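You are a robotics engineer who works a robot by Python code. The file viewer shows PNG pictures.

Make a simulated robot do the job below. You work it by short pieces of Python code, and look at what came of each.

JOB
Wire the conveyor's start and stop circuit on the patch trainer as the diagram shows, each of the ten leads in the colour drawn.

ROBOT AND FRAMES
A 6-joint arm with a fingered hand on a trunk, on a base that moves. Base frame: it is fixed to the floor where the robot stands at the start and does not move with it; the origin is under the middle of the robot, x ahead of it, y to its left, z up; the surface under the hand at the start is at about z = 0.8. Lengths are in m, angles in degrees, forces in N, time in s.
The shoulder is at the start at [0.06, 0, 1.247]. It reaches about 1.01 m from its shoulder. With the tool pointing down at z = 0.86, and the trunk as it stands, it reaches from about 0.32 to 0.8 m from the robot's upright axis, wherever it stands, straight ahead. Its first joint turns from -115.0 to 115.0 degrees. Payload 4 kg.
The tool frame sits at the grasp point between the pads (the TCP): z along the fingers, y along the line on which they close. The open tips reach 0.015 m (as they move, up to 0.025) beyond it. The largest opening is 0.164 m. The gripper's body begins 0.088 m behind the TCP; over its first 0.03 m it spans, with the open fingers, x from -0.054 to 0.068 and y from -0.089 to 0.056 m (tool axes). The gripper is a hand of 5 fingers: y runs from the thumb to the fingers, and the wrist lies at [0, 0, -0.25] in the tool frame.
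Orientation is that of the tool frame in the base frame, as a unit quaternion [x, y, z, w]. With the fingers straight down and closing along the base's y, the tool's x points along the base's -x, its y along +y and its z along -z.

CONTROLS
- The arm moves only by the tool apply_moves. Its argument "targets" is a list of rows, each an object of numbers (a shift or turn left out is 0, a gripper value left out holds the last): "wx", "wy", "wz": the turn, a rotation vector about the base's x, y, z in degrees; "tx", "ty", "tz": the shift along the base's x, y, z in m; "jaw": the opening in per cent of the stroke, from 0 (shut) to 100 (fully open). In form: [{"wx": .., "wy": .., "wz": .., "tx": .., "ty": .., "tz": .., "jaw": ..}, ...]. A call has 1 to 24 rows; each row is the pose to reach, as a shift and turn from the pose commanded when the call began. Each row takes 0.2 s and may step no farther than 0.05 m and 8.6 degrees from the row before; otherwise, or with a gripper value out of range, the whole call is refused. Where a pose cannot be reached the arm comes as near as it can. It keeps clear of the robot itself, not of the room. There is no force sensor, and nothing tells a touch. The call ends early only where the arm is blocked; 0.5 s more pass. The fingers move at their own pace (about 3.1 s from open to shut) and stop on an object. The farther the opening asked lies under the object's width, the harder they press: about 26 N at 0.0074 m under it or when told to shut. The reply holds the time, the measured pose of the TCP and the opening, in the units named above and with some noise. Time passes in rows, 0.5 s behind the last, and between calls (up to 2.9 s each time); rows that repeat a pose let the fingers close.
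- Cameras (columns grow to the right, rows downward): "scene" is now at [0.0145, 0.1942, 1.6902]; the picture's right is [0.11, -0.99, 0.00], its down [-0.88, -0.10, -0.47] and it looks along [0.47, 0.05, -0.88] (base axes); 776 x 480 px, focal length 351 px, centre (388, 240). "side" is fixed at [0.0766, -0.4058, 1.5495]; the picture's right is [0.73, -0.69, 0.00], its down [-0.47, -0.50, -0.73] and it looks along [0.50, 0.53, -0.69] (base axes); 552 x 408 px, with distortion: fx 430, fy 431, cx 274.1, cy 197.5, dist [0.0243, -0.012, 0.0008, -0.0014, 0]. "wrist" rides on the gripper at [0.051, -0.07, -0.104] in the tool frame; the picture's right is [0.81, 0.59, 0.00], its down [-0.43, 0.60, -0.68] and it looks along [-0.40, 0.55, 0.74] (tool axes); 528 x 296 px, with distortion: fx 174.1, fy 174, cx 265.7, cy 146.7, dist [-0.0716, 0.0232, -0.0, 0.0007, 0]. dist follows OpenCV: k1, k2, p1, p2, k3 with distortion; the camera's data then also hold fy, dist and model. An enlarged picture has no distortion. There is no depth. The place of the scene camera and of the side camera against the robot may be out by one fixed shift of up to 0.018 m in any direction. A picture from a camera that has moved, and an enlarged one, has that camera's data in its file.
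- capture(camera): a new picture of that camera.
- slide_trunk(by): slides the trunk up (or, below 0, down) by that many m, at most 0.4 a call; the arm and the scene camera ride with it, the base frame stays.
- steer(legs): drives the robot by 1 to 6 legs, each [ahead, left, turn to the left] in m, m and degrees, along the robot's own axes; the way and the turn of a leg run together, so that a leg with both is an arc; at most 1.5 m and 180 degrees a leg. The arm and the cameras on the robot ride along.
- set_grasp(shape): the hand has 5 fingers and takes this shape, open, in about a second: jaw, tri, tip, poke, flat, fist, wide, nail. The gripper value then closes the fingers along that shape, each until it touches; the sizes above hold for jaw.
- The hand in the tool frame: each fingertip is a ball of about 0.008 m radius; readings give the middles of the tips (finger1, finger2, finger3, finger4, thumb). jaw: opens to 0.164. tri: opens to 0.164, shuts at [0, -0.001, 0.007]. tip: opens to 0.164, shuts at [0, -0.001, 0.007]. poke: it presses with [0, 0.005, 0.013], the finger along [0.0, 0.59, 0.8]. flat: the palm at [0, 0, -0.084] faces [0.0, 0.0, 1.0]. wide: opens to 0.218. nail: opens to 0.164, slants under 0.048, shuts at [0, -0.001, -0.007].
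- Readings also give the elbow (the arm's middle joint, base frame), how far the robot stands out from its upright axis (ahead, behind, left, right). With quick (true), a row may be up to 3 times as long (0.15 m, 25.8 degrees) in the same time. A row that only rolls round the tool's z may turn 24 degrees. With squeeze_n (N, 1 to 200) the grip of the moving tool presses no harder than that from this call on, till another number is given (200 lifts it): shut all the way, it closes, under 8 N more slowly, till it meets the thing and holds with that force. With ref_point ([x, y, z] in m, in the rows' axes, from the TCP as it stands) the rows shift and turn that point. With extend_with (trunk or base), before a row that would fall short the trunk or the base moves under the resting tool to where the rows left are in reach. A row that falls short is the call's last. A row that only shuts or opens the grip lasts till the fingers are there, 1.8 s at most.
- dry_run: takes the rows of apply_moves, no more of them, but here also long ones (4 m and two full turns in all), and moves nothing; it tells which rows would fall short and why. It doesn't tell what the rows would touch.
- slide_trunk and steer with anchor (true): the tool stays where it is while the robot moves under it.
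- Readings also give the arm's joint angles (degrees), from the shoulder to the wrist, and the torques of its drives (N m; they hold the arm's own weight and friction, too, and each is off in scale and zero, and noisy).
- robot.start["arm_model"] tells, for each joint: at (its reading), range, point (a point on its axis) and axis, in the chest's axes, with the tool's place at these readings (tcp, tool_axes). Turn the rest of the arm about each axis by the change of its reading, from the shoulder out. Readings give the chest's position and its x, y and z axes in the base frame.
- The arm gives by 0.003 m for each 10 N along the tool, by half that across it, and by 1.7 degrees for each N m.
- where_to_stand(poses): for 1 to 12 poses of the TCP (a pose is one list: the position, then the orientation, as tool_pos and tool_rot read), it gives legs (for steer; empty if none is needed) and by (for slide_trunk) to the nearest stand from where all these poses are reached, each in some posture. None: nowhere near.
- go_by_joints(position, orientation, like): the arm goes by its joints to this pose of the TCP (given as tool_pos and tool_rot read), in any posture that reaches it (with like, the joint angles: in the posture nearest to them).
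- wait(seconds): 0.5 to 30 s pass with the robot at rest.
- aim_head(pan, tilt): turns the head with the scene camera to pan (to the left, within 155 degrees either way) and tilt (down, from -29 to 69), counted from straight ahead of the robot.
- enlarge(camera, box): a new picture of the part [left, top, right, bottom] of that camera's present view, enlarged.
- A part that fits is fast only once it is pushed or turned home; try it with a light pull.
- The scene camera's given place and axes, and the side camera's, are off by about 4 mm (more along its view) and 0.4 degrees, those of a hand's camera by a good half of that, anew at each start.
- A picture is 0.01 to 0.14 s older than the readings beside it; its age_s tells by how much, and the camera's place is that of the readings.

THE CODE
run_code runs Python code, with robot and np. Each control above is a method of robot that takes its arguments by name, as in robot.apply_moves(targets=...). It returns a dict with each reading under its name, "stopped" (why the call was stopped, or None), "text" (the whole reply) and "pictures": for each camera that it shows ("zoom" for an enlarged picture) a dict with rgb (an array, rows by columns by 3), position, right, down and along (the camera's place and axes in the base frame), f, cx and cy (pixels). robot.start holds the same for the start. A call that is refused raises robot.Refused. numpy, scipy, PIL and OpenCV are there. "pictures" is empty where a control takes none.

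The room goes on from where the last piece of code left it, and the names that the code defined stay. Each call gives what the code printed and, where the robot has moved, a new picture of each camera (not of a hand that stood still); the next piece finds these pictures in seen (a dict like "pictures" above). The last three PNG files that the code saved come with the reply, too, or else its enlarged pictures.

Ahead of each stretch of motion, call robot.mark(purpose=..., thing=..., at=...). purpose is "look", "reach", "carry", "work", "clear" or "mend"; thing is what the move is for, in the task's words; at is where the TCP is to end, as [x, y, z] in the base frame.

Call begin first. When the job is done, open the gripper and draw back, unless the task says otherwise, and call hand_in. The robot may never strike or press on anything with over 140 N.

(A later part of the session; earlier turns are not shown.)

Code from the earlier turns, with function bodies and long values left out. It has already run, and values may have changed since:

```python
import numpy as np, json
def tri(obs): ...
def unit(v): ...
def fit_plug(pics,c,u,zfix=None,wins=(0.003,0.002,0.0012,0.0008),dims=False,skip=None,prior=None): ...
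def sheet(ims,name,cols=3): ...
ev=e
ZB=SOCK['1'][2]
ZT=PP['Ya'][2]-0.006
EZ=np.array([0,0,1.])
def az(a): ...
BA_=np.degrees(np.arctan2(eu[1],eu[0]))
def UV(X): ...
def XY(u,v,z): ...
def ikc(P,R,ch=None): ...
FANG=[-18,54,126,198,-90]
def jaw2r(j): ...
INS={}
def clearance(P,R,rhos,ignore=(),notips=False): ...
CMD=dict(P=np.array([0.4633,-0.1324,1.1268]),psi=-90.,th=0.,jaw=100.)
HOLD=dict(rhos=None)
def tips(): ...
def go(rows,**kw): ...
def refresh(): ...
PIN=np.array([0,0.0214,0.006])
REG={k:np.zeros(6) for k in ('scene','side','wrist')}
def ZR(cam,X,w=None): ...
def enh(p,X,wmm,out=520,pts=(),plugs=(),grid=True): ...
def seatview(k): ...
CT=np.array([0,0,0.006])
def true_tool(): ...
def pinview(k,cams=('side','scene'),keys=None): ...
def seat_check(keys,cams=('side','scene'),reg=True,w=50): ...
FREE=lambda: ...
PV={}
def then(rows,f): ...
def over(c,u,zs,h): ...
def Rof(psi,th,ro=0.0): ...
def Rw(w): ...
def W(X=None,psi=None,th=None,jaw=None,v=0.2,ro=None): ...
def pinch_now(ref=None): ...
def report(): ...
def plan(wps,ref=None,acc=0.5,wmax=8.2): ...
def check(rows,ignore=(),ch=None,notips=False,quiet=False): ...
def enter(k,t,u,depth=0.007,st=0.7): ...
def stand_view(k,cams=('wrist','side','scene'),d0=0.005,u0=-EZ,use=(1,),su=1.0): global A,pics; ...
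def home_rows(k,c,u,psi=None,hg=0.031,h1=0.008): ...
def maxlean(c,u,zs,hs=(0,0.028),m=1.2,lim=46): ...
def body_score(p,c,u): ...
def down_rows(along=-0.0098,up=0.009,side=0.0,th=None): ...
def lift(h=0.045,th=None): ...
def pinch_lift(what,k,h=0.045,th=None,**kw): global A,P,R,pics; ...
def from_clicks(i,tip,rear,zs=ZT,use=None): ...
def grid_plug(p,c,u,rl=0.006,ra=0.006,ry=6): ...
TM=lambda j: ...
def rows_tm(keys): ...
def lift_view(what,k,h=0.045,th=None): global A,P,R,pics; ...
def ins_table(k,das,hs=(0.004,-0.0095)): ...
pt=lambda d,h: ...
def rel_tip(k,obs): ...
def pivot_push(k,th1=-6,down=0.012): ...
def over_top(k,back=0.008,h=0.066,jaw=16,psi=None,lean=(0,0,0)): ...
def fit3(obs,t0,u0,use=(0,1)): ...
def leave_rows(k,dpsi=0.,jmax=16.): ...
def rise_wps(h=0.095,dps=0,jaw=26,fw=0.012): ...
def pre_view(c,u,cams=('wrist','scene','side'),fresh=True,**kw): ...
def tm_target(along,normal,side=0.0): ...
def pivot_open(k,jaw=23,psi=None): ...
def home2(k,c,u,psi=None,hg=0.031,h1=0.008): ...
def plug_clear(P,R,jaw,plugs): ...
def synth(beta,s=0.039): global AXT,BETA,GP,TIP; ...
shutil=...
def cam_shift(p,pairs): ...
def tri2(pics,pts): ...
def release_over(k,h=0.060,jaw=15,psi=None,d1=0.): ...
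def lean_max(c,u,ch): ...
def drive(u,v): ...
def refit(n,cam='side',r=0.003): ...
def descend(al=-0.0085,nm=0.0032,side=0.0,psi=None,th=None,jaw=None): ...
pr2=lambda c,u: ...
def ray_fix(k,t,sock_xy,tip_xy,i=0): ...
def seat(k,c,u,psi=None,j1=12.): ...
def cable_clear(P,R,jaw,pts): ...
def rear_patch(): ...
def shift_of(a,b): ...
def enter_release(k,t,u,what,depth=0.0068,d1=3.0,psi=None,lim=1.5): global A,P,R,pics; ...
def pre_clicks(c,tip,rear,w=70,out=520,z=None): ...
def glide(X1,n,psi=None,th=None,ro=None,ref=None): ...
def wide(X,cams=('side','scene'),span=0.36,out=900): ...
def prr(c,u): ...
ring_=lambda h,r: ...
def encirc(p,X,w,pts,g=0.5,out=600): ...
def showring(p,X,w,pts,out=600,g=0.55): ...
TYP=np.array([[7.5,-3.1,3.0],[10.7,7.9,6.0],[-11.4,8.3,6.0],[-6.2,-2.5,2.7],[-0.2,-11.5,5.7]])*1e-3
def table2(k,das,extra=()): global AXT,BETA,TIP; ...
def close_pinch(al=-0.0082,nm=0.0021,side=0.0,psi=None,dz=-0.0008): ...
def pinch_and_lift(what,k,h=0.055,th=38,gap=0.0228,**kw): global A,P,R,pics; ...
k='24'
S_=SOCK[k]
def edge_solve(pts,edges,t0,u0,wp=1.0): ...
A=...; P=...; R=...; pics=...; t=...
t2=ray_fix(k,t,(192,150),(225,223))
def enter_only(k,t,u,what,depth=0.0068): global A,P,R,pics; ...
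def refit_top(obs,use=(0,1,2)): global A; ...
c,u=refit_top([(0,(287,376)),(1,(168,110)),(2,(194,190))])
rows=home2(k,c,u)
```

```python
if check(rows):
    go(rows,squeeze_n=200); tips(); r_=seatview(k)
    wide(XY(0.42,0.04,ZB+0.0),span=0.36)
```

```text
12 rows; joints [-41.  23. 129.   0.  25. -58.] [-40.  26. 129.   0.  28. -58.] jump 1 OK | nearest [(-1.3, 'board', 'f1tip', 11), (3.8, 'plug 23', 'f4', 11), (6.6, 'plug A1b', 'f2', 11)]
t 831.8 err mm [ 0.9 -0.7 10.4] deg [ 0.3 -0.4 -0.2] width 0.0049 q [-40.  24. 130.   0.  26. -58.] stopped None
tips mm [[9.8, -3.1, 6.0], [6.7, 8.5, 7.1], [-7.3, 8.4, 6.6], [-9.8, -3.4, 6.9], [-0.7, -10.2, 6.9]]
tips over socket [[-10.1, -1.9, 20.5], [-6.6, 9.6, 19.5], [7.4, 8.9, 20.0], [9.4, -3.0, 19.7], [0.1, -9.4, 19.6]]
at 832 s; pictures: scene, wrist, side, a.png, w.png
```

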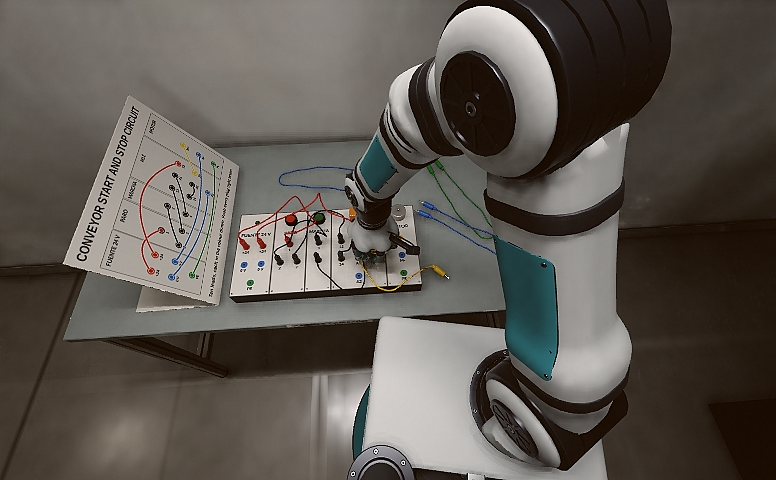

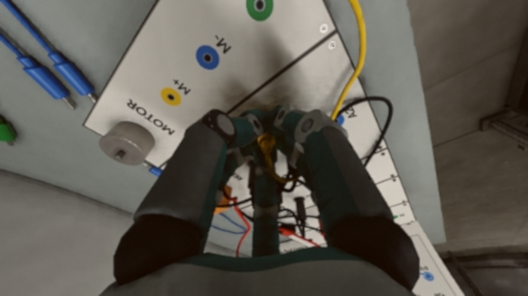

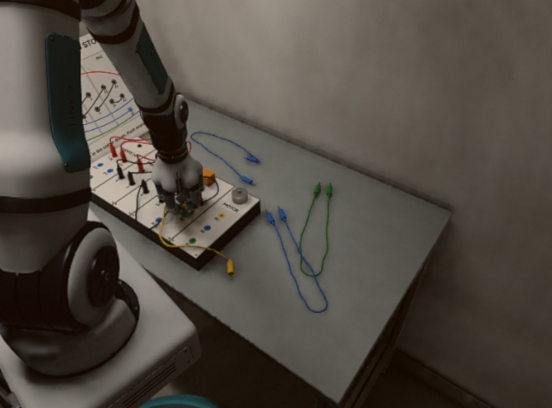

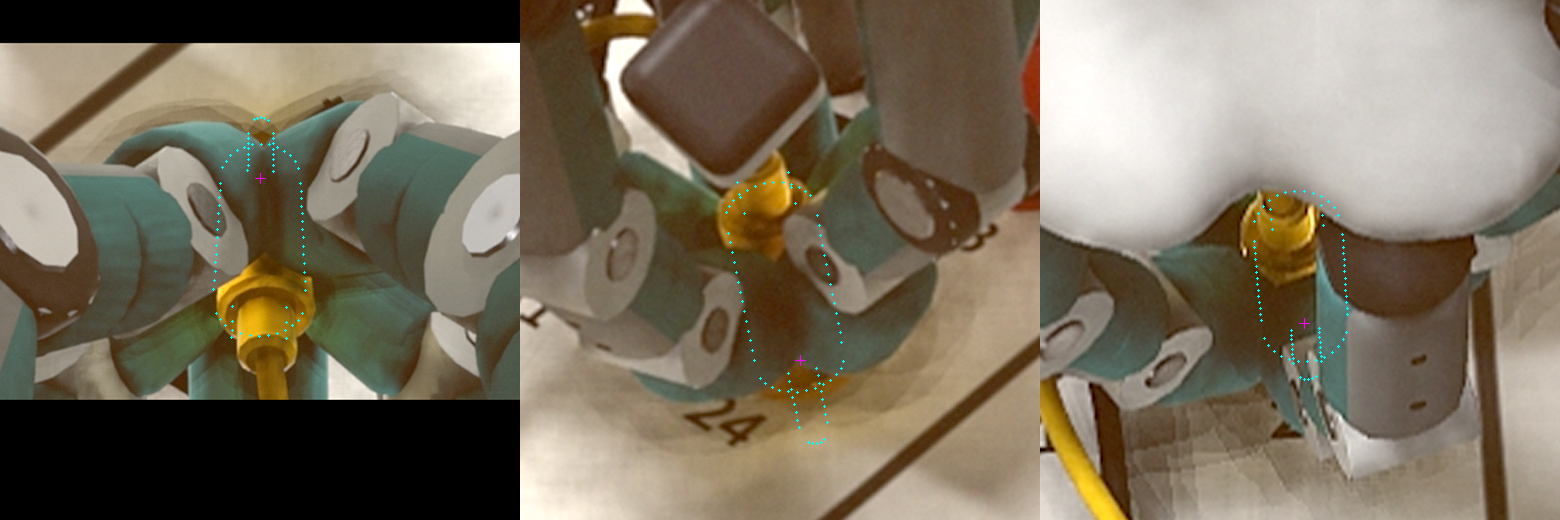

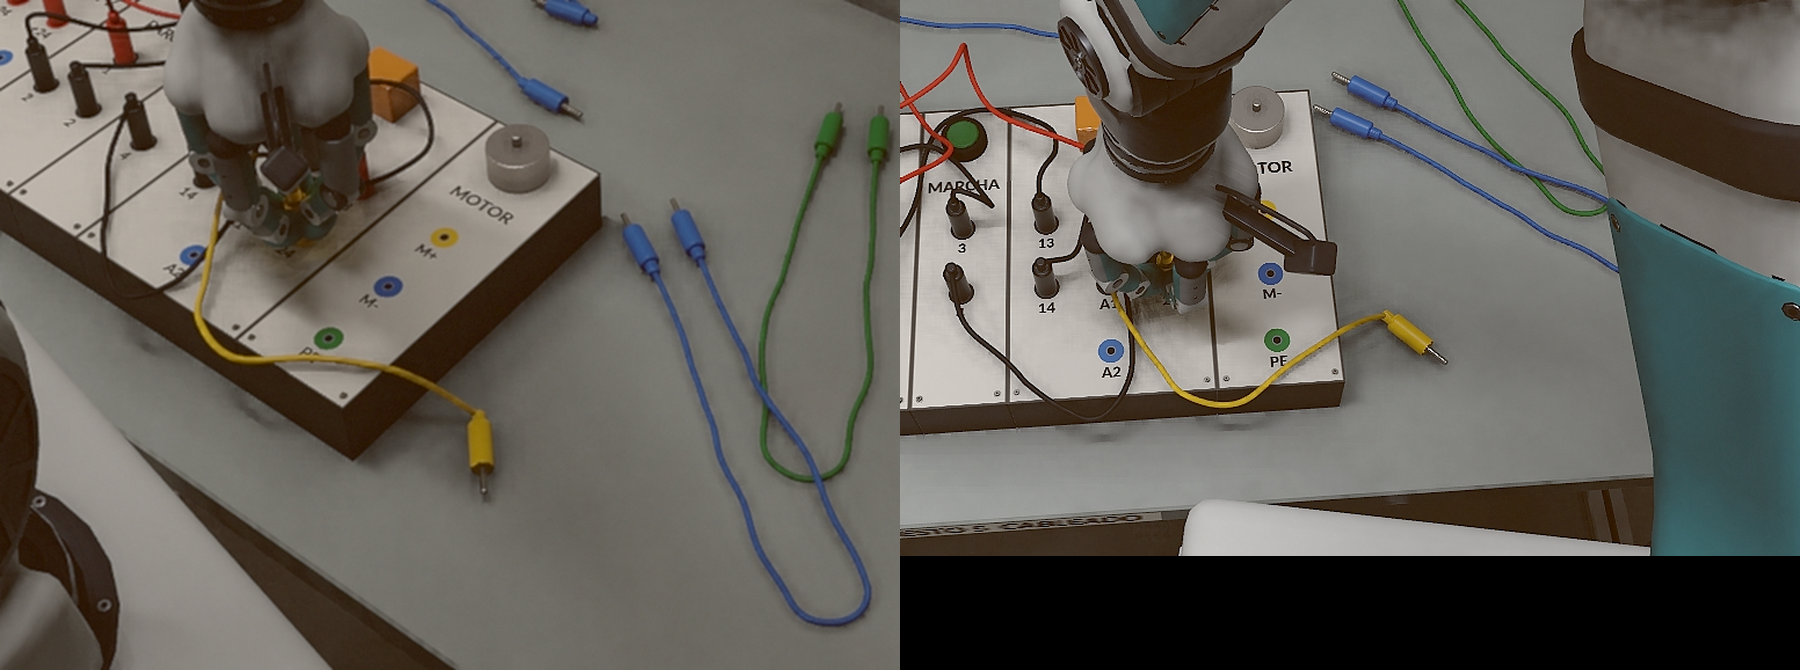

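```python
X=XY(0.385,-0.015,ZT+0.006); pics=[ZR('side',X),ZR('scene',X)]; A=[enh(p,X,140,out=700) for p in pics]; sheet([a[0] for a in A],'a.png')
```

```text
at 832 s; pictures: a.png
```

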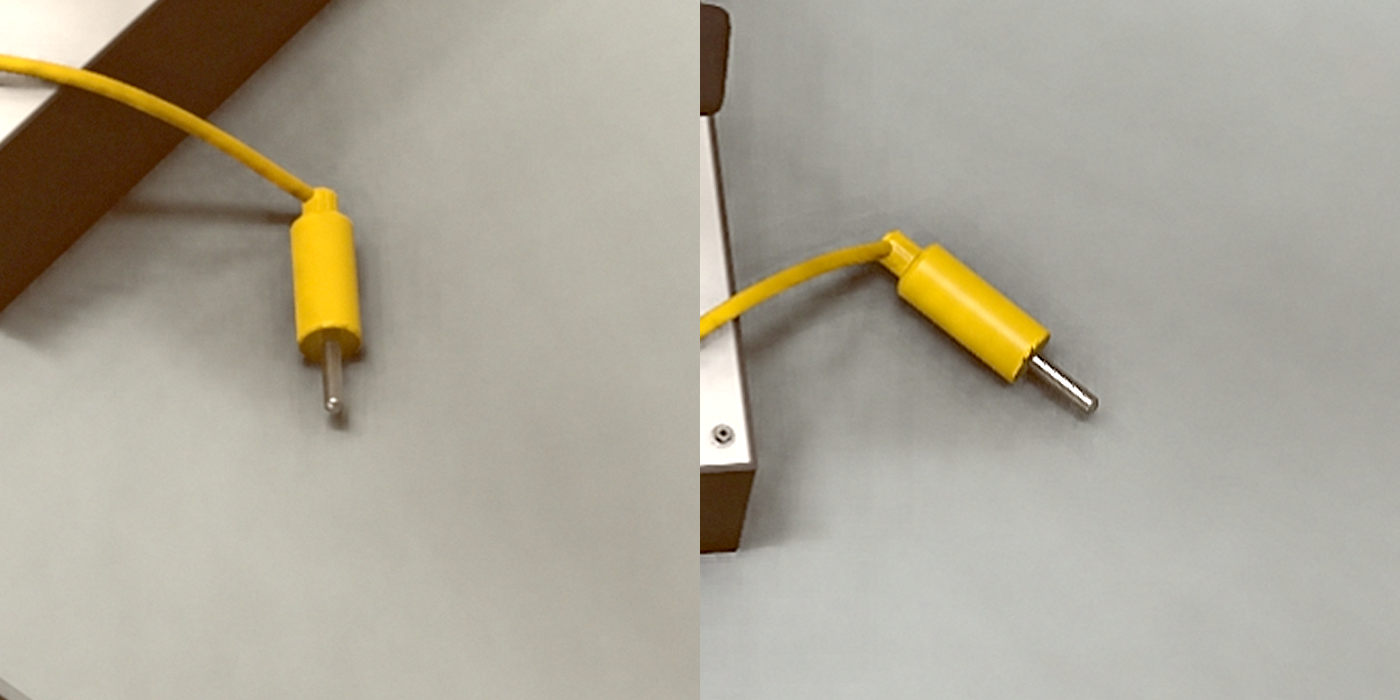

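```python
cY,uY=from_clicks(0,(332,407),(320,196),use=(0,1))
cab=[tri([(pics[0],A[0][1](a)),(pics[1],A[1][1](b))]) for a,b in (((308,194),(185,250)),((200,127),(100,272)),((100,80),(20,312)))]
print([(np.round(UV(x)-[0,0,ZT],4).tolist(),round(r[0]*1e3,1)) for x,r in cab])
INS['24']=1
ps0=np.degrees(np.arctan2(uY[1],uY[0]))
for th in (32,36,40,44):
    line=[]
    for dp in (-45,-35,-25,-15,0):
        cl=[]
        for j,rh in ((23,[jaw2r(23)]*5),(5,TYP)):
            R_=Rof(ps0+dp,th); Pm=cY-uY*0.0085+EZ*0.002-R_@(TM(j) if j>10 else np.array([0,0.008,0.004])); cl.append(clearance(Pm,R_,rh,ignore=('table',))[0])
        q=ikc(Pm,R_); line.append((dp,float(cl[0][0]),float(cl[1][0]),cl[1][2],None if q is None else np.round(q[3:]).astype(int).tolist()))
    print(th,line)
```

```text
[ 0.3945 -0.0005  0.8035] -136.2 [60, 67] 0.088
[([0.4079, 0.0156, 0.0094], np.float64(0.3)), ([0.3983, 0.0354, 0.0251], np.float64(1.1)), ([0.3879, 0.0532, 0.0358], np.float64(2.5))]
32 [(-45, -4.4, -3.2, 'f1', [116, 5, 52, 3]), (-35, -9.0, -4.4, 'f2', [116, 0, 53, 0]), (-25, -15.4, -12.3, 'f2', [116, -5, 52, -3]), (-15, -20.4, -18.7, 'f2', [117, -10, 52, -6]), (0, -24.7, -21.8, 'f2', [119, -18, 49, -11])]
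36 [(-45, -3.4, -3.2, 'f1', [113, 5, 57, 3]), (-35, -9.3, -4.9, 'f2', [112, 0, 57, 0]), (-25, -15.9, -14.0, 'f2', [113, -5, 57, -3]), (-15, -21.1, -19.6, 'f2', [114, -10, 56, -6]), (0, -25.8, -24.0, 'f2', [116, -18, 54, -10])]
40 [(-45, -2.7, -3.3, 'f1', [109, 5, 62, 3]), (-35, -9.5, -5.2, 'f2', [109, 0, 62, 0]), (-25, -16.4, -15.0, 'f2', [109, -5, 62, -3]), (-15, -21.8, -20.4, 'f2', [110, -10, 61, -6]), (0, -26.8, -27.9, 'f2', [113, -18, 59, -9])]
44 [(-45, -2.2, -4.0, 'f1', [106, 5, 67, 3]), (-35, -9.6, -5.9, 'f2', [106, 0, 67, 0]), (-25, -16.7, -15.6, 'f2', [106, -5, 67, -3]), (-15, -23.4, -23.0, 'f2', [107, -10, 66, -6]), (0, -27.5, -28.8, 'f2', [110, -18, 63, -9])]
at 832 s; pictures: none, as the robot has not moved
```

```python
cabp=[cY-uY*0.021]+[x for x,_ in cab[1:]]+[XY(0.37,0.08,ZB+0.006)]
LY=np.cross(EZ,uY)
def tipT(j,i=1): return az(FANG[i])*jaw2r(j)+EZ*0.0063
print(FANG,[round(jaw2r(j)*1e3,1) for j in (23,30,40,50,60)])
res=[]
for hd in (-175,-185,-195,-205):
    for th in (10,18,26,34,44):
        for j in (36,44,52,60):
            for a in (-0.008,-0.003):
                R_=Rof(hd+BA_,th); X2=cY+uY*a-LY*0.0165; X2[2]=ZT+0.0095; Pm=X2-R_@tipT(j)
                cl=clearance(Pm,R_,[jaw2r(j)]*5,ignore=('table',))[0]; pc=plug_clear(Pm,R_,j,{'own':(cY,uY)})[0]; cc=cable_clear(Pm,R_,j,cabp)
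                res.append((min(cl[0]-3,pc[1]+1,min(cc.values(),default=4)+3),hd,th,j,a,float(cl[0]),cl[2],pc[1:],cc))
res.sort(key=lambda r:-r[0])
for r in res[:25]: print(r)
```

```text
[-18, 54, 126, 198, -90] [26.9, 32.6, 40.8, 49.0, 57.2]
(2.9, -175, 10, 44, -0.003, 9.2, 'f1', (1.9, 'f2tip'), {})
(2.9, -175, 10, 52, -0.008, 9.5, 'f2', (1.9, 'f2tip'), {'f2': 2.1})
(2.9, -175, 10, 52, -0.003, 12.5, 'f2', (1.9, 'f2tip'), {})
(2.9, -175, 10, 60, -0.008, 13.0, 'f2', (1.9, 'f2tip'), {'f2': 3.1})
(2.9, -175, 10, 60, -0.003, 15.9, 'f2', (1.9, 'f2tip'), {})
(2.9, -175, 18, 44, -0.003, 7.3, 'f2', (1.9, 'f2tip'), {'f2': 3.4})
(2.9, -175, 18, 52, -0.008, 7.1, 'f2', (1.9, 'f2tip'), {'f2': 0.4})
(2.9, -175, 18, 52, -0.003, 10.3, 'f2', (1.9, 'f2tip'), {})
(2.9, -175, 18, 60, -0.008, 10.6, 'f2', (1.9, 'f2tip'), {'f2': 1.5})
(2.9, -175, 18, 60, -0.003, 13.8, 'f2', (1.9, 'f2tip'), {})
(2.9, -175, 26, 52, -0.003, 8.6, 'f2', (1.9, 'f2tip'), {'f2': 2.9})
(2.9, -175, 26, 60, -0.008, 8.4, 'f2', (1.9, 'f2tip'), {'f2': -0.1})
(2.9, -175, 26, 60, -0.003, 11.8, 'f2', (1.9, 'f2tip'), {})
(2.9, -185, 10, 52, -0.003, 7.0, 'f1', (1.9, 'f2tip'), {})
(2.9, -185, 10, 60, -0.008, 10.0, 'f1', (1.9, 'f2tip'), {'f2': 3.5})
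(2.9, -185, 10, 60, -0.003, 13.5, 'f1', (1.9, 'f2tip'), {})
(2.9, -185, 18, 60, -0.008, 6.2, 'f1', (1.9, 'f2tip'), {'f2': 2.2})
(2.9, -185, 18, 60, -0.003, 10.4, 'f1', (1.9, 'f2tip'), {})
(2.9, -195, 10, 60, -0.003, 7.1, 'f1', (1.9, 'f2tip'), {})
(2.8, -175, 26, 44, -0.003, 6.1, 'f2', (1.8, 'f2'), {'f2': 1.3})
(2.5, -185, 26, 60, -0.003, 8.8, 'f1', (1.5, 'f2'), {})
(2.3, -175, 34, 60, -0.003, 10.6, 'f2', (1.3, 'f2'), {'f2': 2.3})
(2.2, -175, 34, 52, -0.003, 8.0, 'f2', (1.2, 'f2'), {'f2': 0.8})
(np.float64(2.0999999999999996), -185, 18, 52, -0.003, 5.1, 'f1', (1.9, 'f2tip'), {})
(2.0, -175, 34, 44, -0.003, 5.7, 'f2', (1.0, 'f2'), {'f2': -0.7})
at 832 s; pictures: none, as the robot has not moved
```

```python
hd=-176; j0=50; th0=16
X2=cY-uY*0.009-LY*0.0175; X2[2]=ZT+0.0095
R_=Rof(hd+BA_,th0); Pm=X2-R_@tipT(j0); print(clearance(Pm,R_,[jaw2r(j0)]*5,ignore=('table',))[:2],plug_clear(Pm,R_,j0,{'own':(cY,uY)}),cable_clear(Pm,R_,j0,cabp))
Xh=Pm+R_@PIN+EZ*0.032-ev*0.002
del INS['24']
r1=leave_rows('24',0,15)
rows=then(r1,lambda:plan(rise_wps(h=0.095,jaw=22,fw=0)+[W(XY(0.40,0.03,ZB+0.085),psi=-135,th=8,jaw=42,v=0.16),W(Xh+EZ*0.03,psi=hd+BA_,th=th0,jaw=j0,v=0.12),W(Xh,v=0.08)]))
if check(rows):
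    robot.mark(purpose='clear',thing='yellow plug in socket 24',at=[float(x) for x in rows[8]['P']]); go(rows[:9]); INS['24']=1
    robot.mark(purpose='reach',thing='second yellow plug',at=[float(x) for x in rows[-1]['P']]); go(rows[9:]); tips()
    seat_check(['24','23']); shutil.copy('a.png','b.png')
    c2,u2=pre_view(cY,uY,fresh=False,ry=4)
```

```text
[(np.float64(6.0), 'board', 'f2'), (np.float64(104.1), 'plug 24', 'f2')] [('own', 2.8, 'f2tip')] {'f2': -0.4}
23 rows; joints [-40.   8. 129.  -5.  25. -58.] [-16.  26. 139.   1.  41.   1.] jump 7 OK | nearest [(3.1, 'board', 'f1tip', 0), (4.4, 'plug 23', 'f4', 2), (7.2, 'plug A1b', 'f2', 3)]
t 835.0 err mm [ 1.6 -2.7 -0.9] deg [ 0.   0.  -0.3] width 0.0373 q [-40.  13. 130.   0.  37. -58.] stopped None
t 838.2 err mm [ 0.9 -3.5 -0.2] deg [-0.4 -0.1 -0. ] width 0.0813 q [-15.  23. 138.   0.  35.   1.] stopped None
tips mm [[46.3, -14.4, 6.0], [29.0, 39.9, 7.0], [-27.6, 38.5, 7.3], [-45.9, -14.6, 5.7], [0.2, -48.5, 6.9]]
true-cmd [ 2.6 -3.2  2.6] plug moved [ 1.5 -3.5  0. ] -0.5 score 4.7 | tips along/left/normal [[-8.5, -15.5, 37.3], [28.4, 27.5, 37.7]] heights [43.3 43.7]
at 838 s; pictures: scene, wrist, side, b.png, a.png
```

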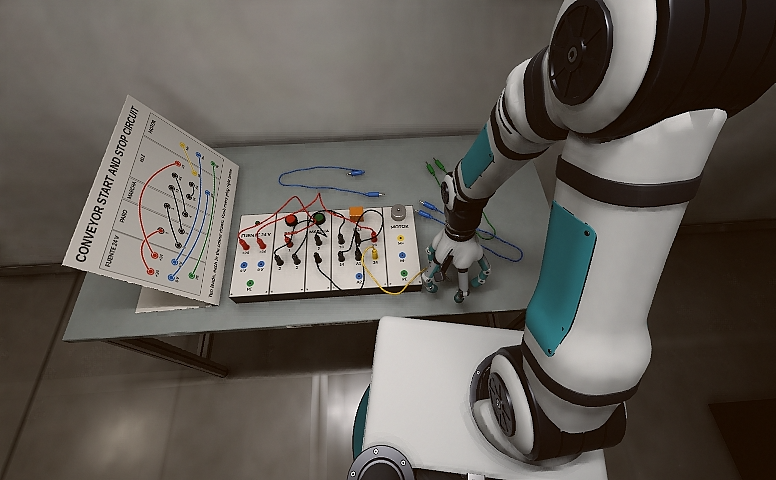

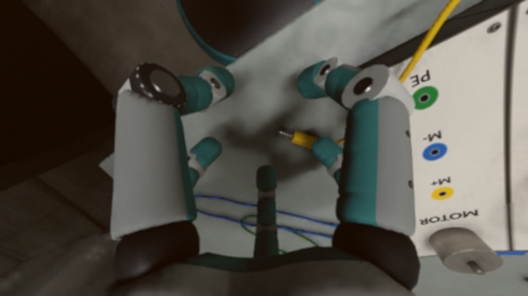

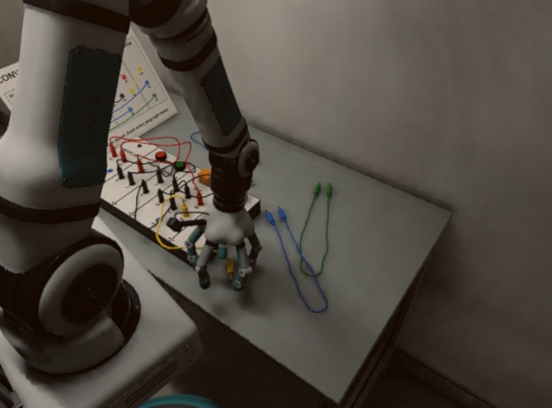

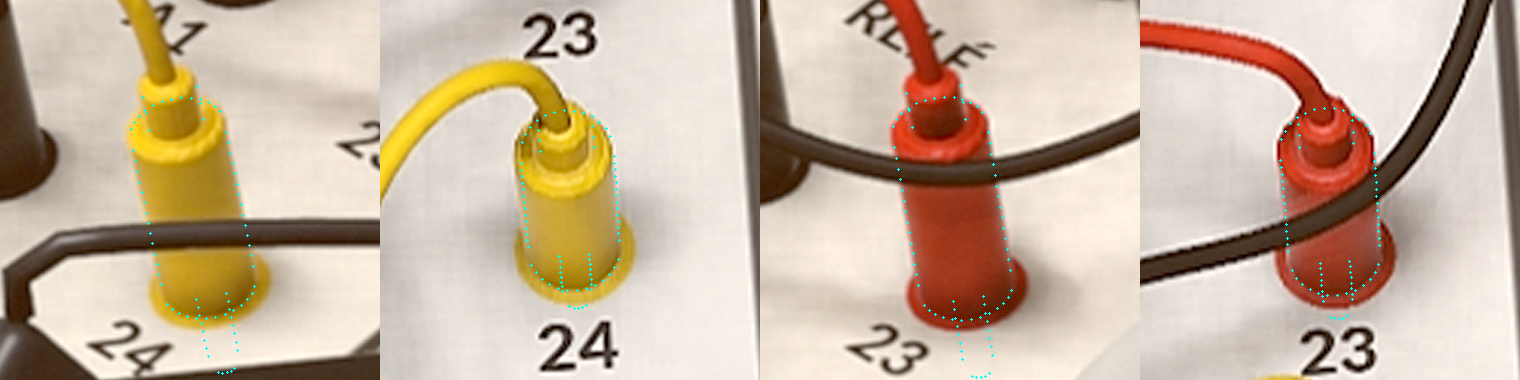

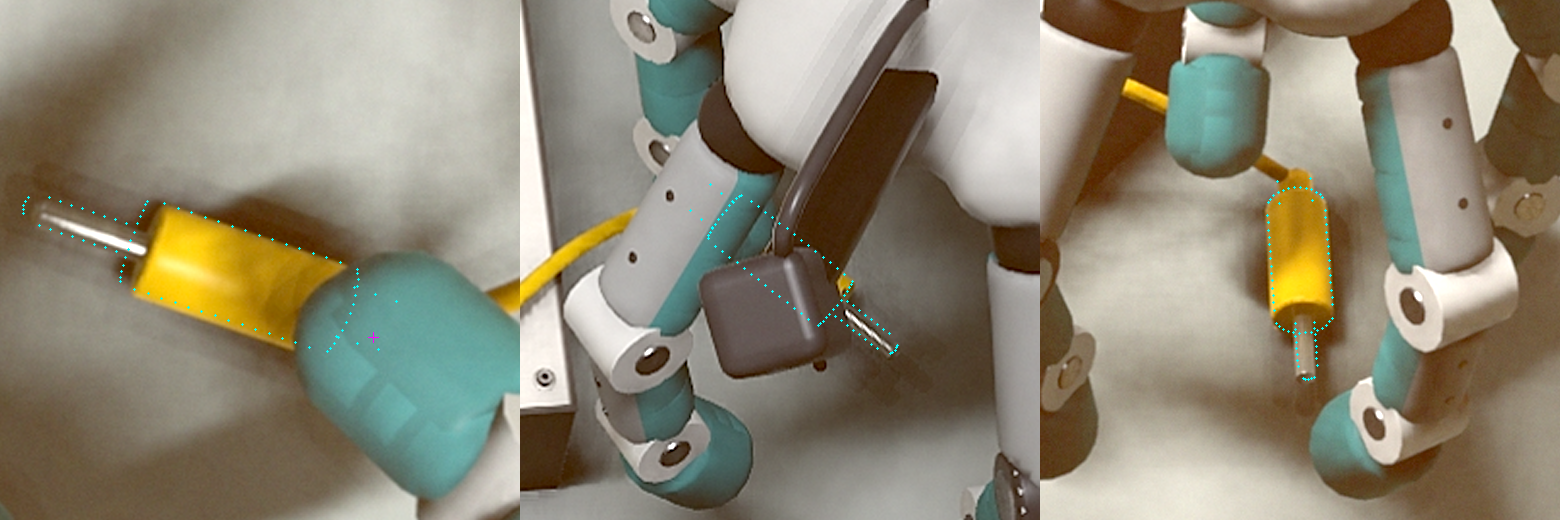

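```python
def rows_tip(keys,i=1):
    k0=np.array([*pinch_now(tipT(CMD['jaw'],i)),CMD['psi'],CMD['th'],CMD['jaw']]); out=[]
    for X,ps_,th,j,n in keys:
        k1=np.array([*X,k0[3] if ps_ is None else ps_,k0[4] if th is None else th,k0[5] if j is None else j])
        for m in range(1,n+1):
            d=k0+(k1-k0)*m/n; out.append(dict(P=d[:3]-Rof(d[3],d[4])@tipT(d[5],i),psi=d[3],th=d[4],jaw=float(d[5]),ro=0.0))
        k0=k1
    return out
L2_=np.cross(EZ,u2); m=PV['tl'][0]
X0=pinch_now(tipT(CMD['jaw']))+u2*(-0.0105-m[0])+L2_*(-0.017-m[1])+EZ*(0.0035-m[2])
dp_=az(BA_-78)
rows=rows_tip([(X0+EZ*0.012,None,None,None,2),(X0,None,None,None,2),(X0+dp_*0.011,None,20,39,4),(X0+dp_*0.021,None,30,26,5)])
check(rows)
for w in rows[3:]: print(np.round(UV(w['P']+Rw(w)@tipT(w['jaw'],1)),4),np.round(UV(w['P']+Rw(w)@tipT(w['jaw'],2)),4),clearance(w['P'],Rw(w),[jaw2r(w['jaw'])]*5,ignore=('table',))[0])
```

```text
13 rows; joints [-16.  26. 122.   0.  29.  -0.] [-14.  39. 138.   1.  49.   1.] jump 3 OK | nearest [(-1.3, 'table', 'f2tip', 3), (3.8, 'board', 'f1', 4), (84.6, 'motor', 'palm', 12)]
[0.3892 0.0189 0.8052] [ 0.3933 -0.0386  0.8052] (np.float64(4.7), 'board', 'f1')
[0.3898 0.0162 0.8052] [ 0.3936 -0.0386  0.8052] (np.float64(3.8), 'board', 'f1')
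[0.3904 0.0135 0.8052] [ 0.394  -0.0387  0.8052] (np.float64(4.1), 'board', 'f1')
[0.391  0.0108 0.8052] [ 0.3944 -0.0387  0.8052] (np.float64(5.6), 'board', 'f1')
[0.3915 0.0081 0.8052] [ 0.3948 -0.0388  0.8052] (np.float64(7.7), 'board', 'f1')
[0.3919 0.0061 0.8052] [ 0.395  -0.0382  0.8052] (np.float64(9.4), 'board', 'f1')
[0.3924 0.0042 0.8052] [ 0.3953 -0.0377  0.8052] (np.float64(10.6), 'board', 'f1')
[0.3928 0.0022 0.8052] [ 0.3955 -0.0372  0.8052] (np.float64(11.4), 'board', 'f1')
[0.3932 0.0003 0.8052] [ 0.3958 -0.0366  0.8052] (np.float64(12.3), 'board', 'f1')
[ 0.3936 -0.0017  0.8052] [ 0.396  -0.0361  0.8052] (np.float64(13.2), 'board', 'f1')
at 838 s; pictures: none, as the robot has not moved
```

```python
rows=rows_tip([(X0+EZ*0.012,None,None,None,2),(X0,None,None,None,2),(X0+dp_*0.011,None,20,38,4),(X0+dp_*0.019,None,30,25,4)])
if check(rows):
    robot.mark(purpose='work',thing='second yellow plug: nudge it clear of the board wall',at=[float(x) for x in rows[-1]['P']]); go(rows); tips()
    refresh(); REG['wrist']=np.zeros(6); P,R=true_tool(); X=P+R@TM(CMD['jaw']); X[2]=ZT+0.006
    pics=[ZR('wrist',X,150),ZR('side',X),ZR('scene',X)]; A=[enh(p,X,w,out=600) for p,w in zip(pics,(90,110,110))]; sheet([a[0] for a in A],'a.png')
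```

```text
12 rows; joints [-16.  26. 122.   0.  29.   0.] [-15.  39. 138.   1.  49.   1.] jump 3 OK | nearest [(-1.3, 'table', 'f2tip', 3), (3.6, 'board', 'f1', 4), (82.8, 'motor', 'palm', 11)]
t 841.0 err mm [ 1.7 -1.4 -1.5] deg [ 0.1 -0.3  0.1] width 0.0406 q [-15.  38. 123.   0.  49.   0.] stopped None
tips mm [[23.4, -8.2, 5.9], [14.6, 21.1, 6.9], [-15.7, 20.9, 5.4], [-23.8, -8.0, 5.9], [0.1, -28.3, 6.2]]
at 841 s; pictures: scene, wrist, side, a.png
```

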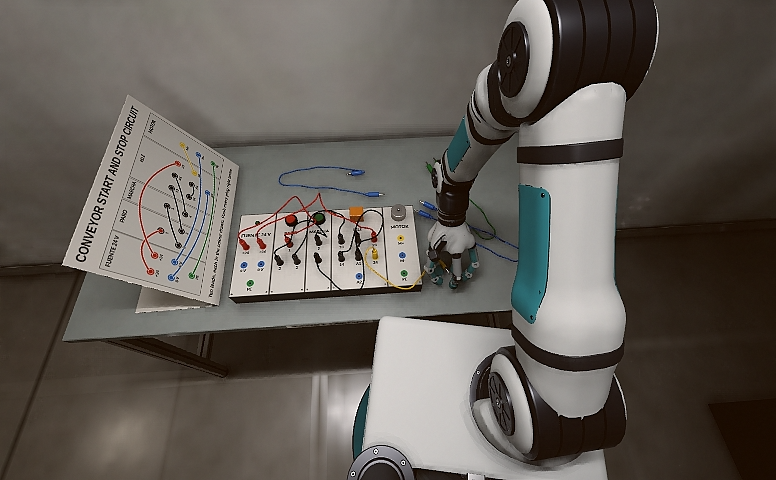

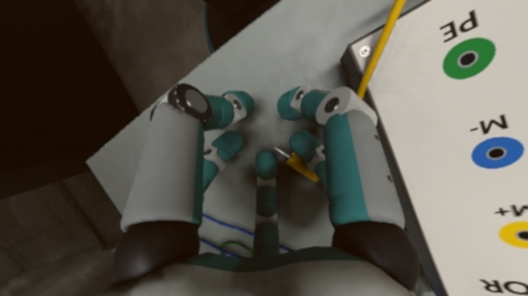

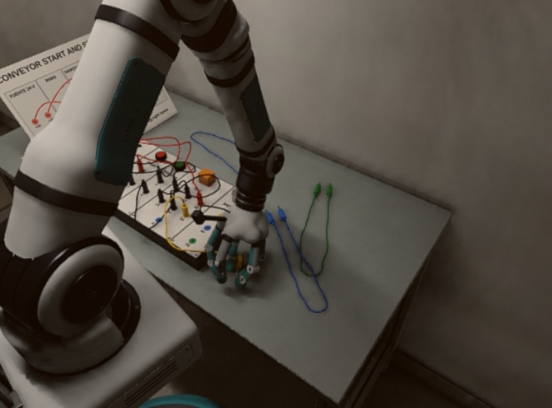

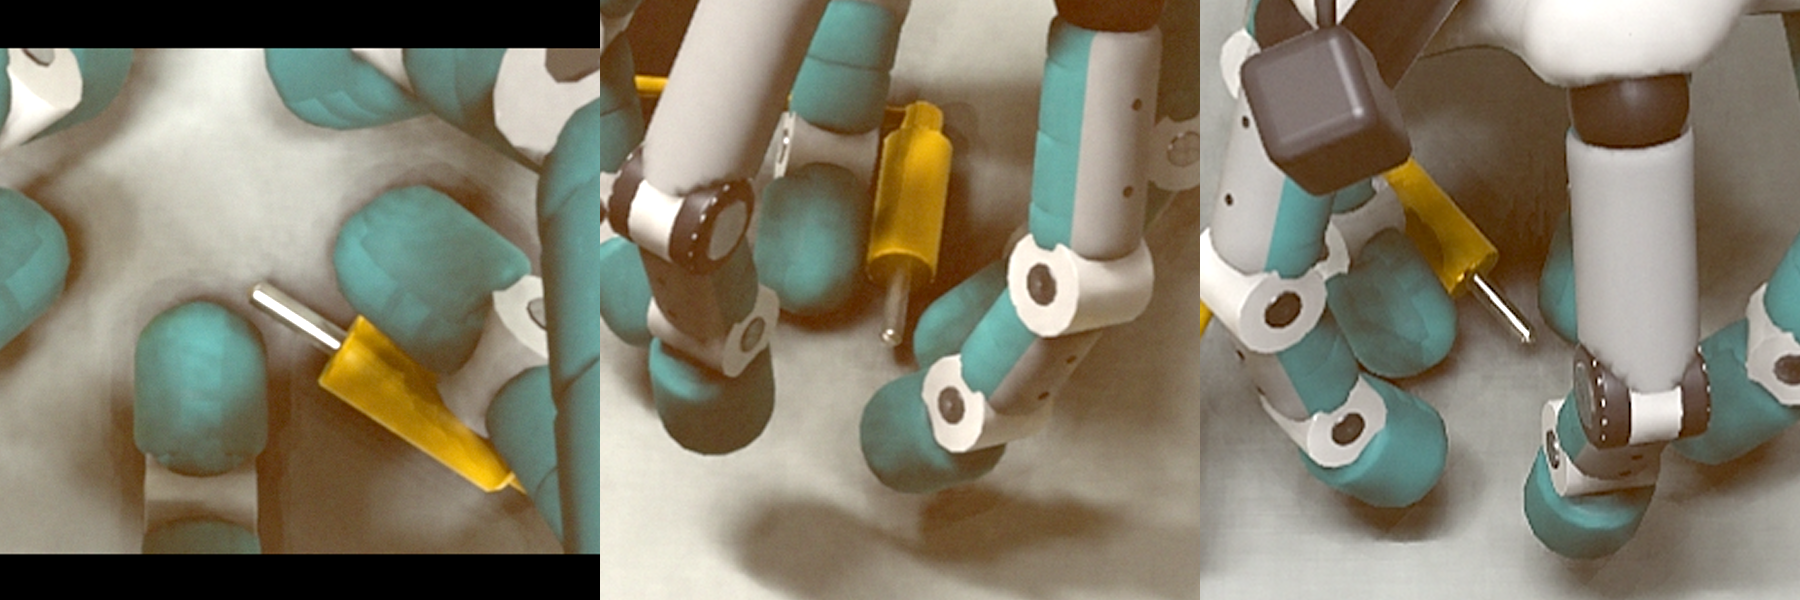

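```python
c2,u2=from_clicks(0,(256,290),(540,490),use=(0,))
c2,u2=pre_view(c2,u2,fresh=False,ry=4); print(np.round(UV(c2),4),np.degrees(np.arctan2(u2[1],u2[0]))-BA_)
shutil.copy('a.png','b.png'); wide(XY(0.40,0.02,ZB-0.02),span=0.26)
```

```text
[ 0.4193 -0.0078  0.8035] -147.7 [51] 0.122
true-cmd [ 3.5 -1.1  1.7] plug moved [-0.2  0.2 -0. ] -0.5 score 4.33 | tips along/left/normal [[18.8, -16.3, 4.1], [32.3, 10.9, 5.5]] heights [10.1 11.5]
[ 0.4192 -0.0076  0.8035] -148.21292610496383
at 841 s; pictures: a.png, b.png, w.png
```

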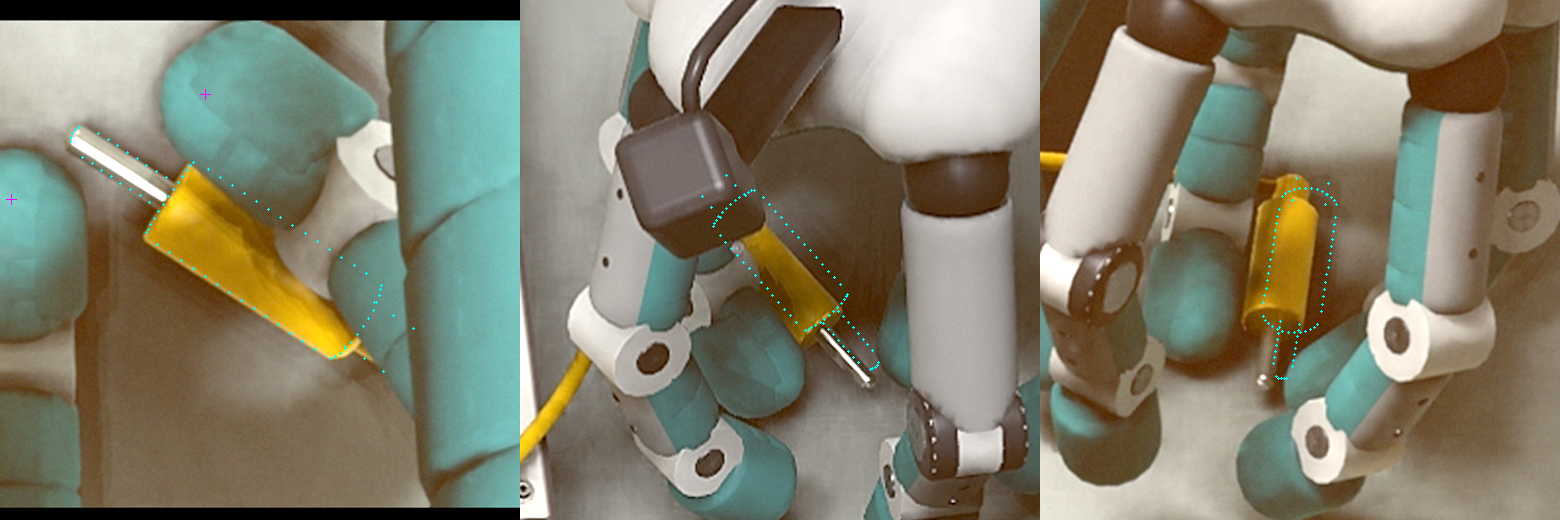

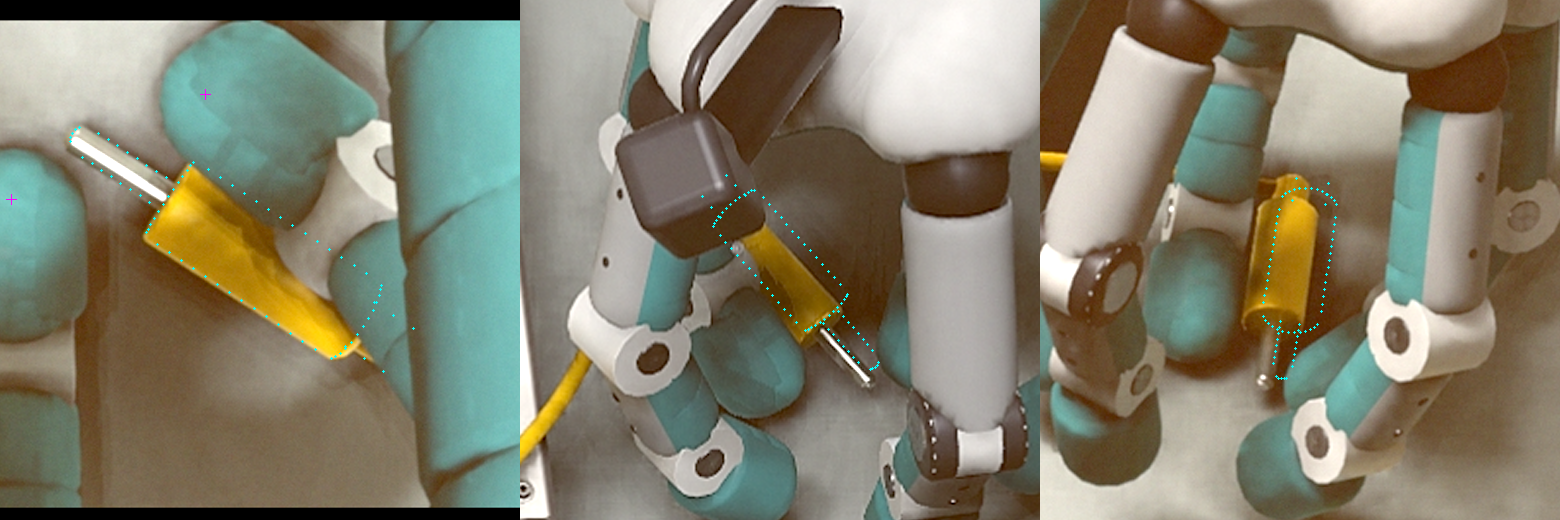

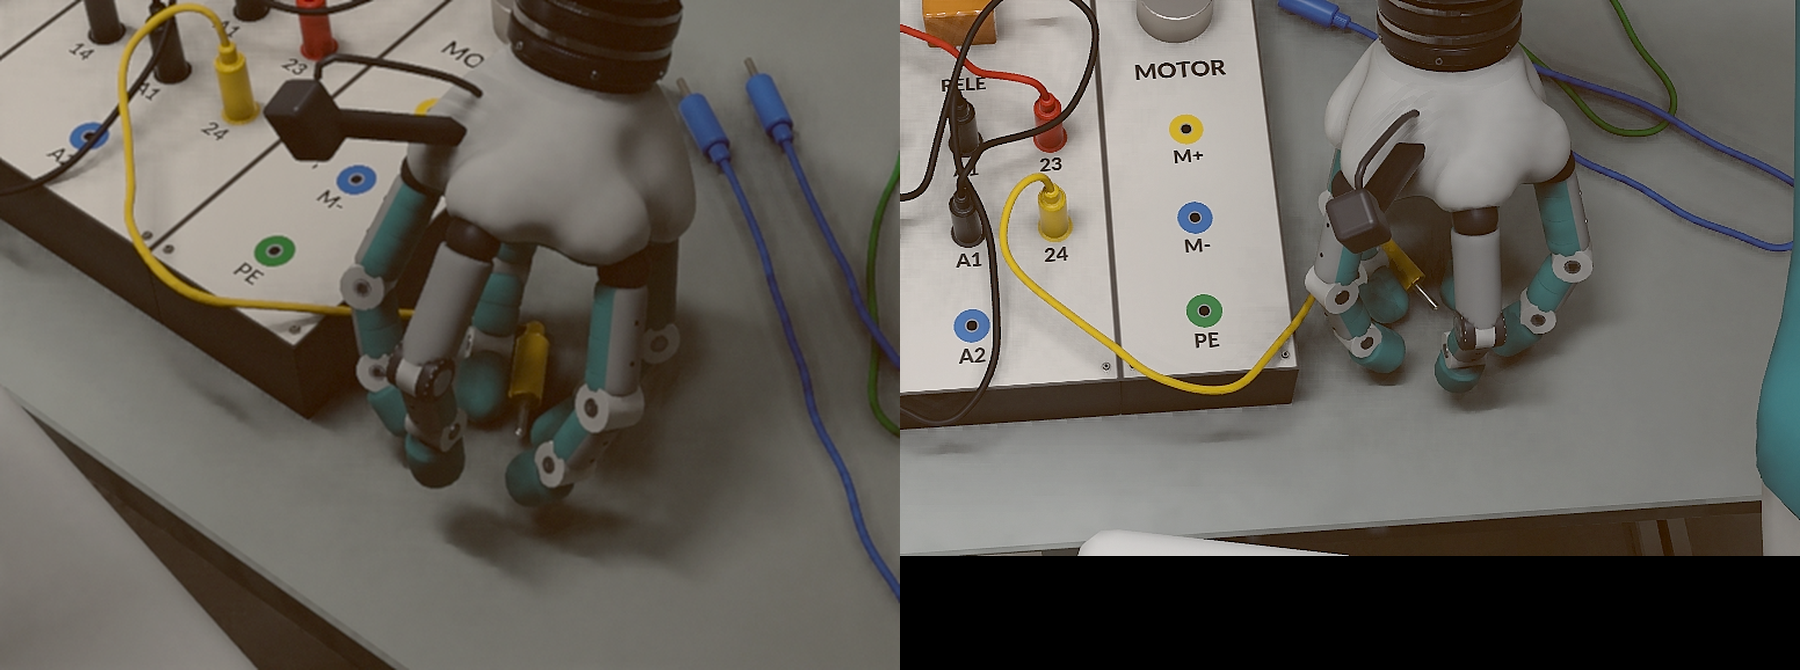

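```python
L2_=np.cross(EZ,u2); X0=pinch_now(tipT(CMD['jaw'])); d1=unit(L2_-ev*0.25)
X1=X0+d1*0.034-EZ*0.0005
cN=c2+L2_*((d1@L2_)*0.034-0.002)-(true_tool()[0]-CMD['P'])*[1,1,0]; psN=np.degrees(np.arctan2(u2[1],u2[0]))-4
r1=rows_tip([(X0+d1*0.004,None,None,27,1),(X1-d1*0.003,None,None,27,5),(X1,None,None,27,1),(X1-L2_*0.002+EZ*0.014,None,None,27,2)])
rows=then(r1,lambda:plan([W(over(cN,u2,ZT,0.026),psi=psN,th=43,jaw=24,v=0.07)]))
if check(rows):
    go(rows); tips()
    refresh(); REG['wrist']=np.zeros(6); P,R=true_tool(); X=cN
    pics=[ZR('wrist',X,150),ZR('side',X),ZR('scene',X)]; A=[enh(p,X,w,out=600) for p,w in zip(pics,(90,130,130))]; sheet([a[0] for a in A],'a.png')
```

```text
13 rows; joints [-20.  38. 106. -13.  49.  -9.] [-10.  47. 122.  -0.  69.  -0.] jump 5 OK | nearest [(-1.8, 'table', 'f2tip', 5), (12.2, 'board', 'f2', 12), (43.7, 'motor', 'palm', 12)]
t 844.3 err mm [ 1.  -0.9 -1.3] deg [-0.2 -0.3  0. ] width 0.0397 q [-20.  46. 106. -13.  69.  -8.] stopped None
tips mm [[26.9, -8.9, 7.4], [16.7, 24.3, 7.3], [-16.2, 21.8, 6.1], [-27.1, -9.4, 6.4], [0.1, -28.3, 6.2]]
at 844 s; pictures: scene, wrist, side, a.png
```

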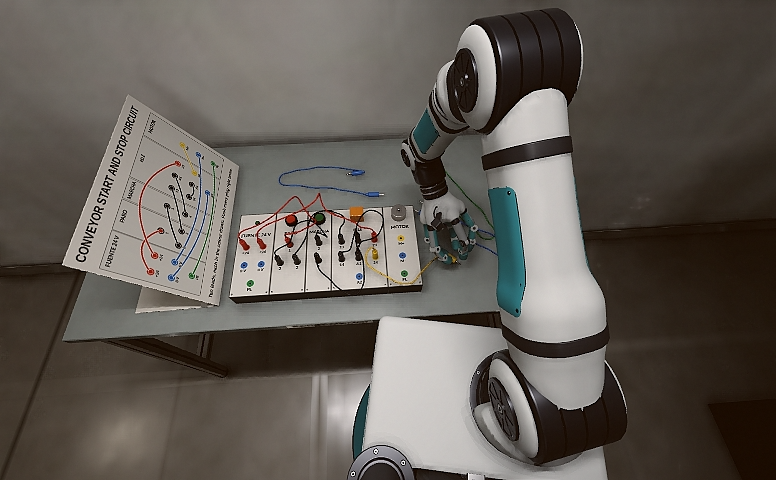

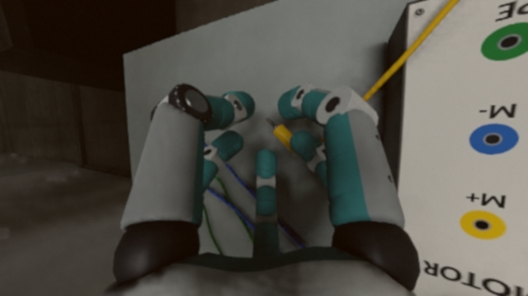

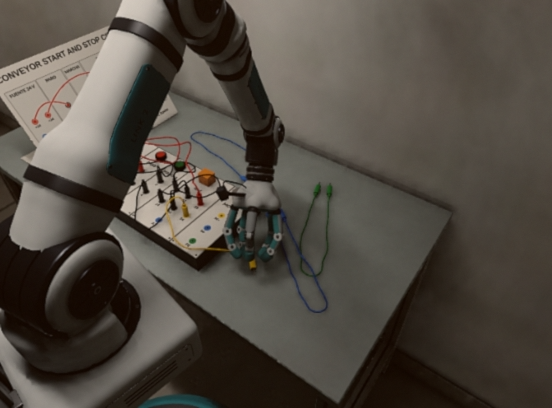

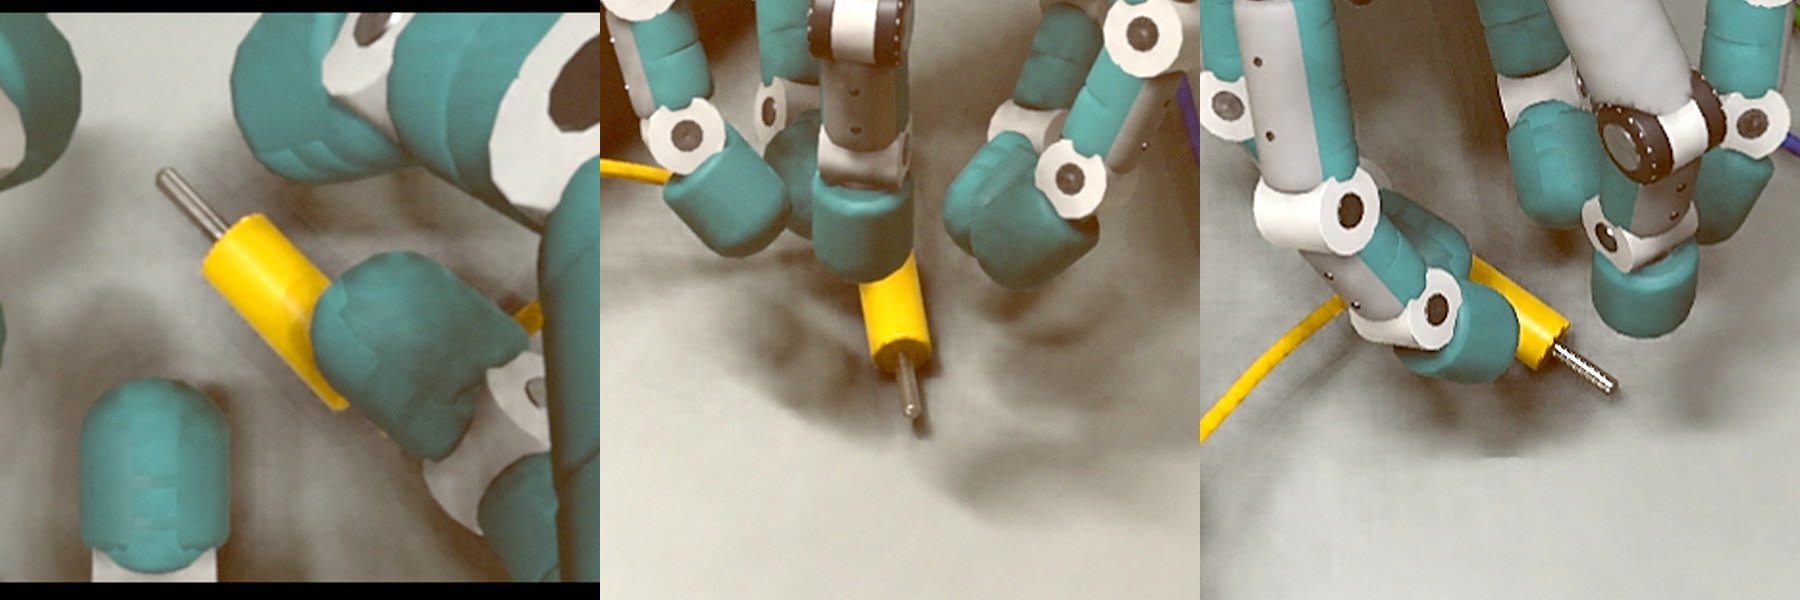

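```python
c2,u2=from_clicks(0,(162,174),(390,425),use=(0,))
c2,u2=pre_view(c2,u2,fresh=False,ry=3); print(np.round(UV(c2),4),np.degrees(np.arctan2(u2[1],u2[0]))-BA_)
cb,ub_=refit((c2,u2),cam='side',r=0.005)
ps0=np.degrees(np.arctan2(u2[1],u2[0]))
for th in (38,41,44):
    line=[]
    for dp in (-25,-20,-15,-10,0):
        cl=[]
        for j,rh in ((23,[jaw2r(23)]*5),(5,TYP)):
            R_=Rof(ps0+dp,th); Pm=cb-u2*0.0085+EZ*0.002-R_@(TM(j) if j>10 else np.array([0,0.008,0.004])); cl.append(clearance(Pm,R_,rh,ignore=('table',))[0])
        line.append((dp,float(cl[0][0]),float(cl[1][0]),cl[1][2]))
    print(th,line)
```

```text
[ 0.4342 -0.0336  0.8035] -133.8 [55] 0.124
true-cmd [ 3.5 -1.5  0.1] plug moved [ 0.1 -0.8  0. ] -0.5 score 4.49 | tips along/left/normal [[-14.4, -12.0, 23.0], [-3.3, 19.0, 25.7]] heights [29.  31.7]
[ 0.4341 -0.0345  0.8035] -134.2584345631426
 [ 0.429  -0.0355  0.8035] -133.3 4.59
38 [(-25, 17.5, 17.3, 'f2'), (-20, 14.5, 12.7, 'f2'), (-15, 11.4, 8.5, 'f2'), (-10, 8.7, 4.9, 'f2'), (0, 4.6, -0.7, 'f2')]
41 [(-25, 17.1, 16.1, 'f2'), (-20, 13.4, 11.2, 'f2'), (-15, 10.0, 6.8, 'f2'), (-10, 7.1, 2.8, 'f2'), (0, 2.6, -3.5, 'f2')]
44 [(-25, 16.5, 14.1, 'f2'), (-20, 12.6, 8.7, 'f2'), (-15, 9.0, 3.8, 'f2'), (-10, 5.9, -0.3, 'f2'), (0, 1.0, -5.1, 'f2')]
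at 844 s; pictures: a.png
```

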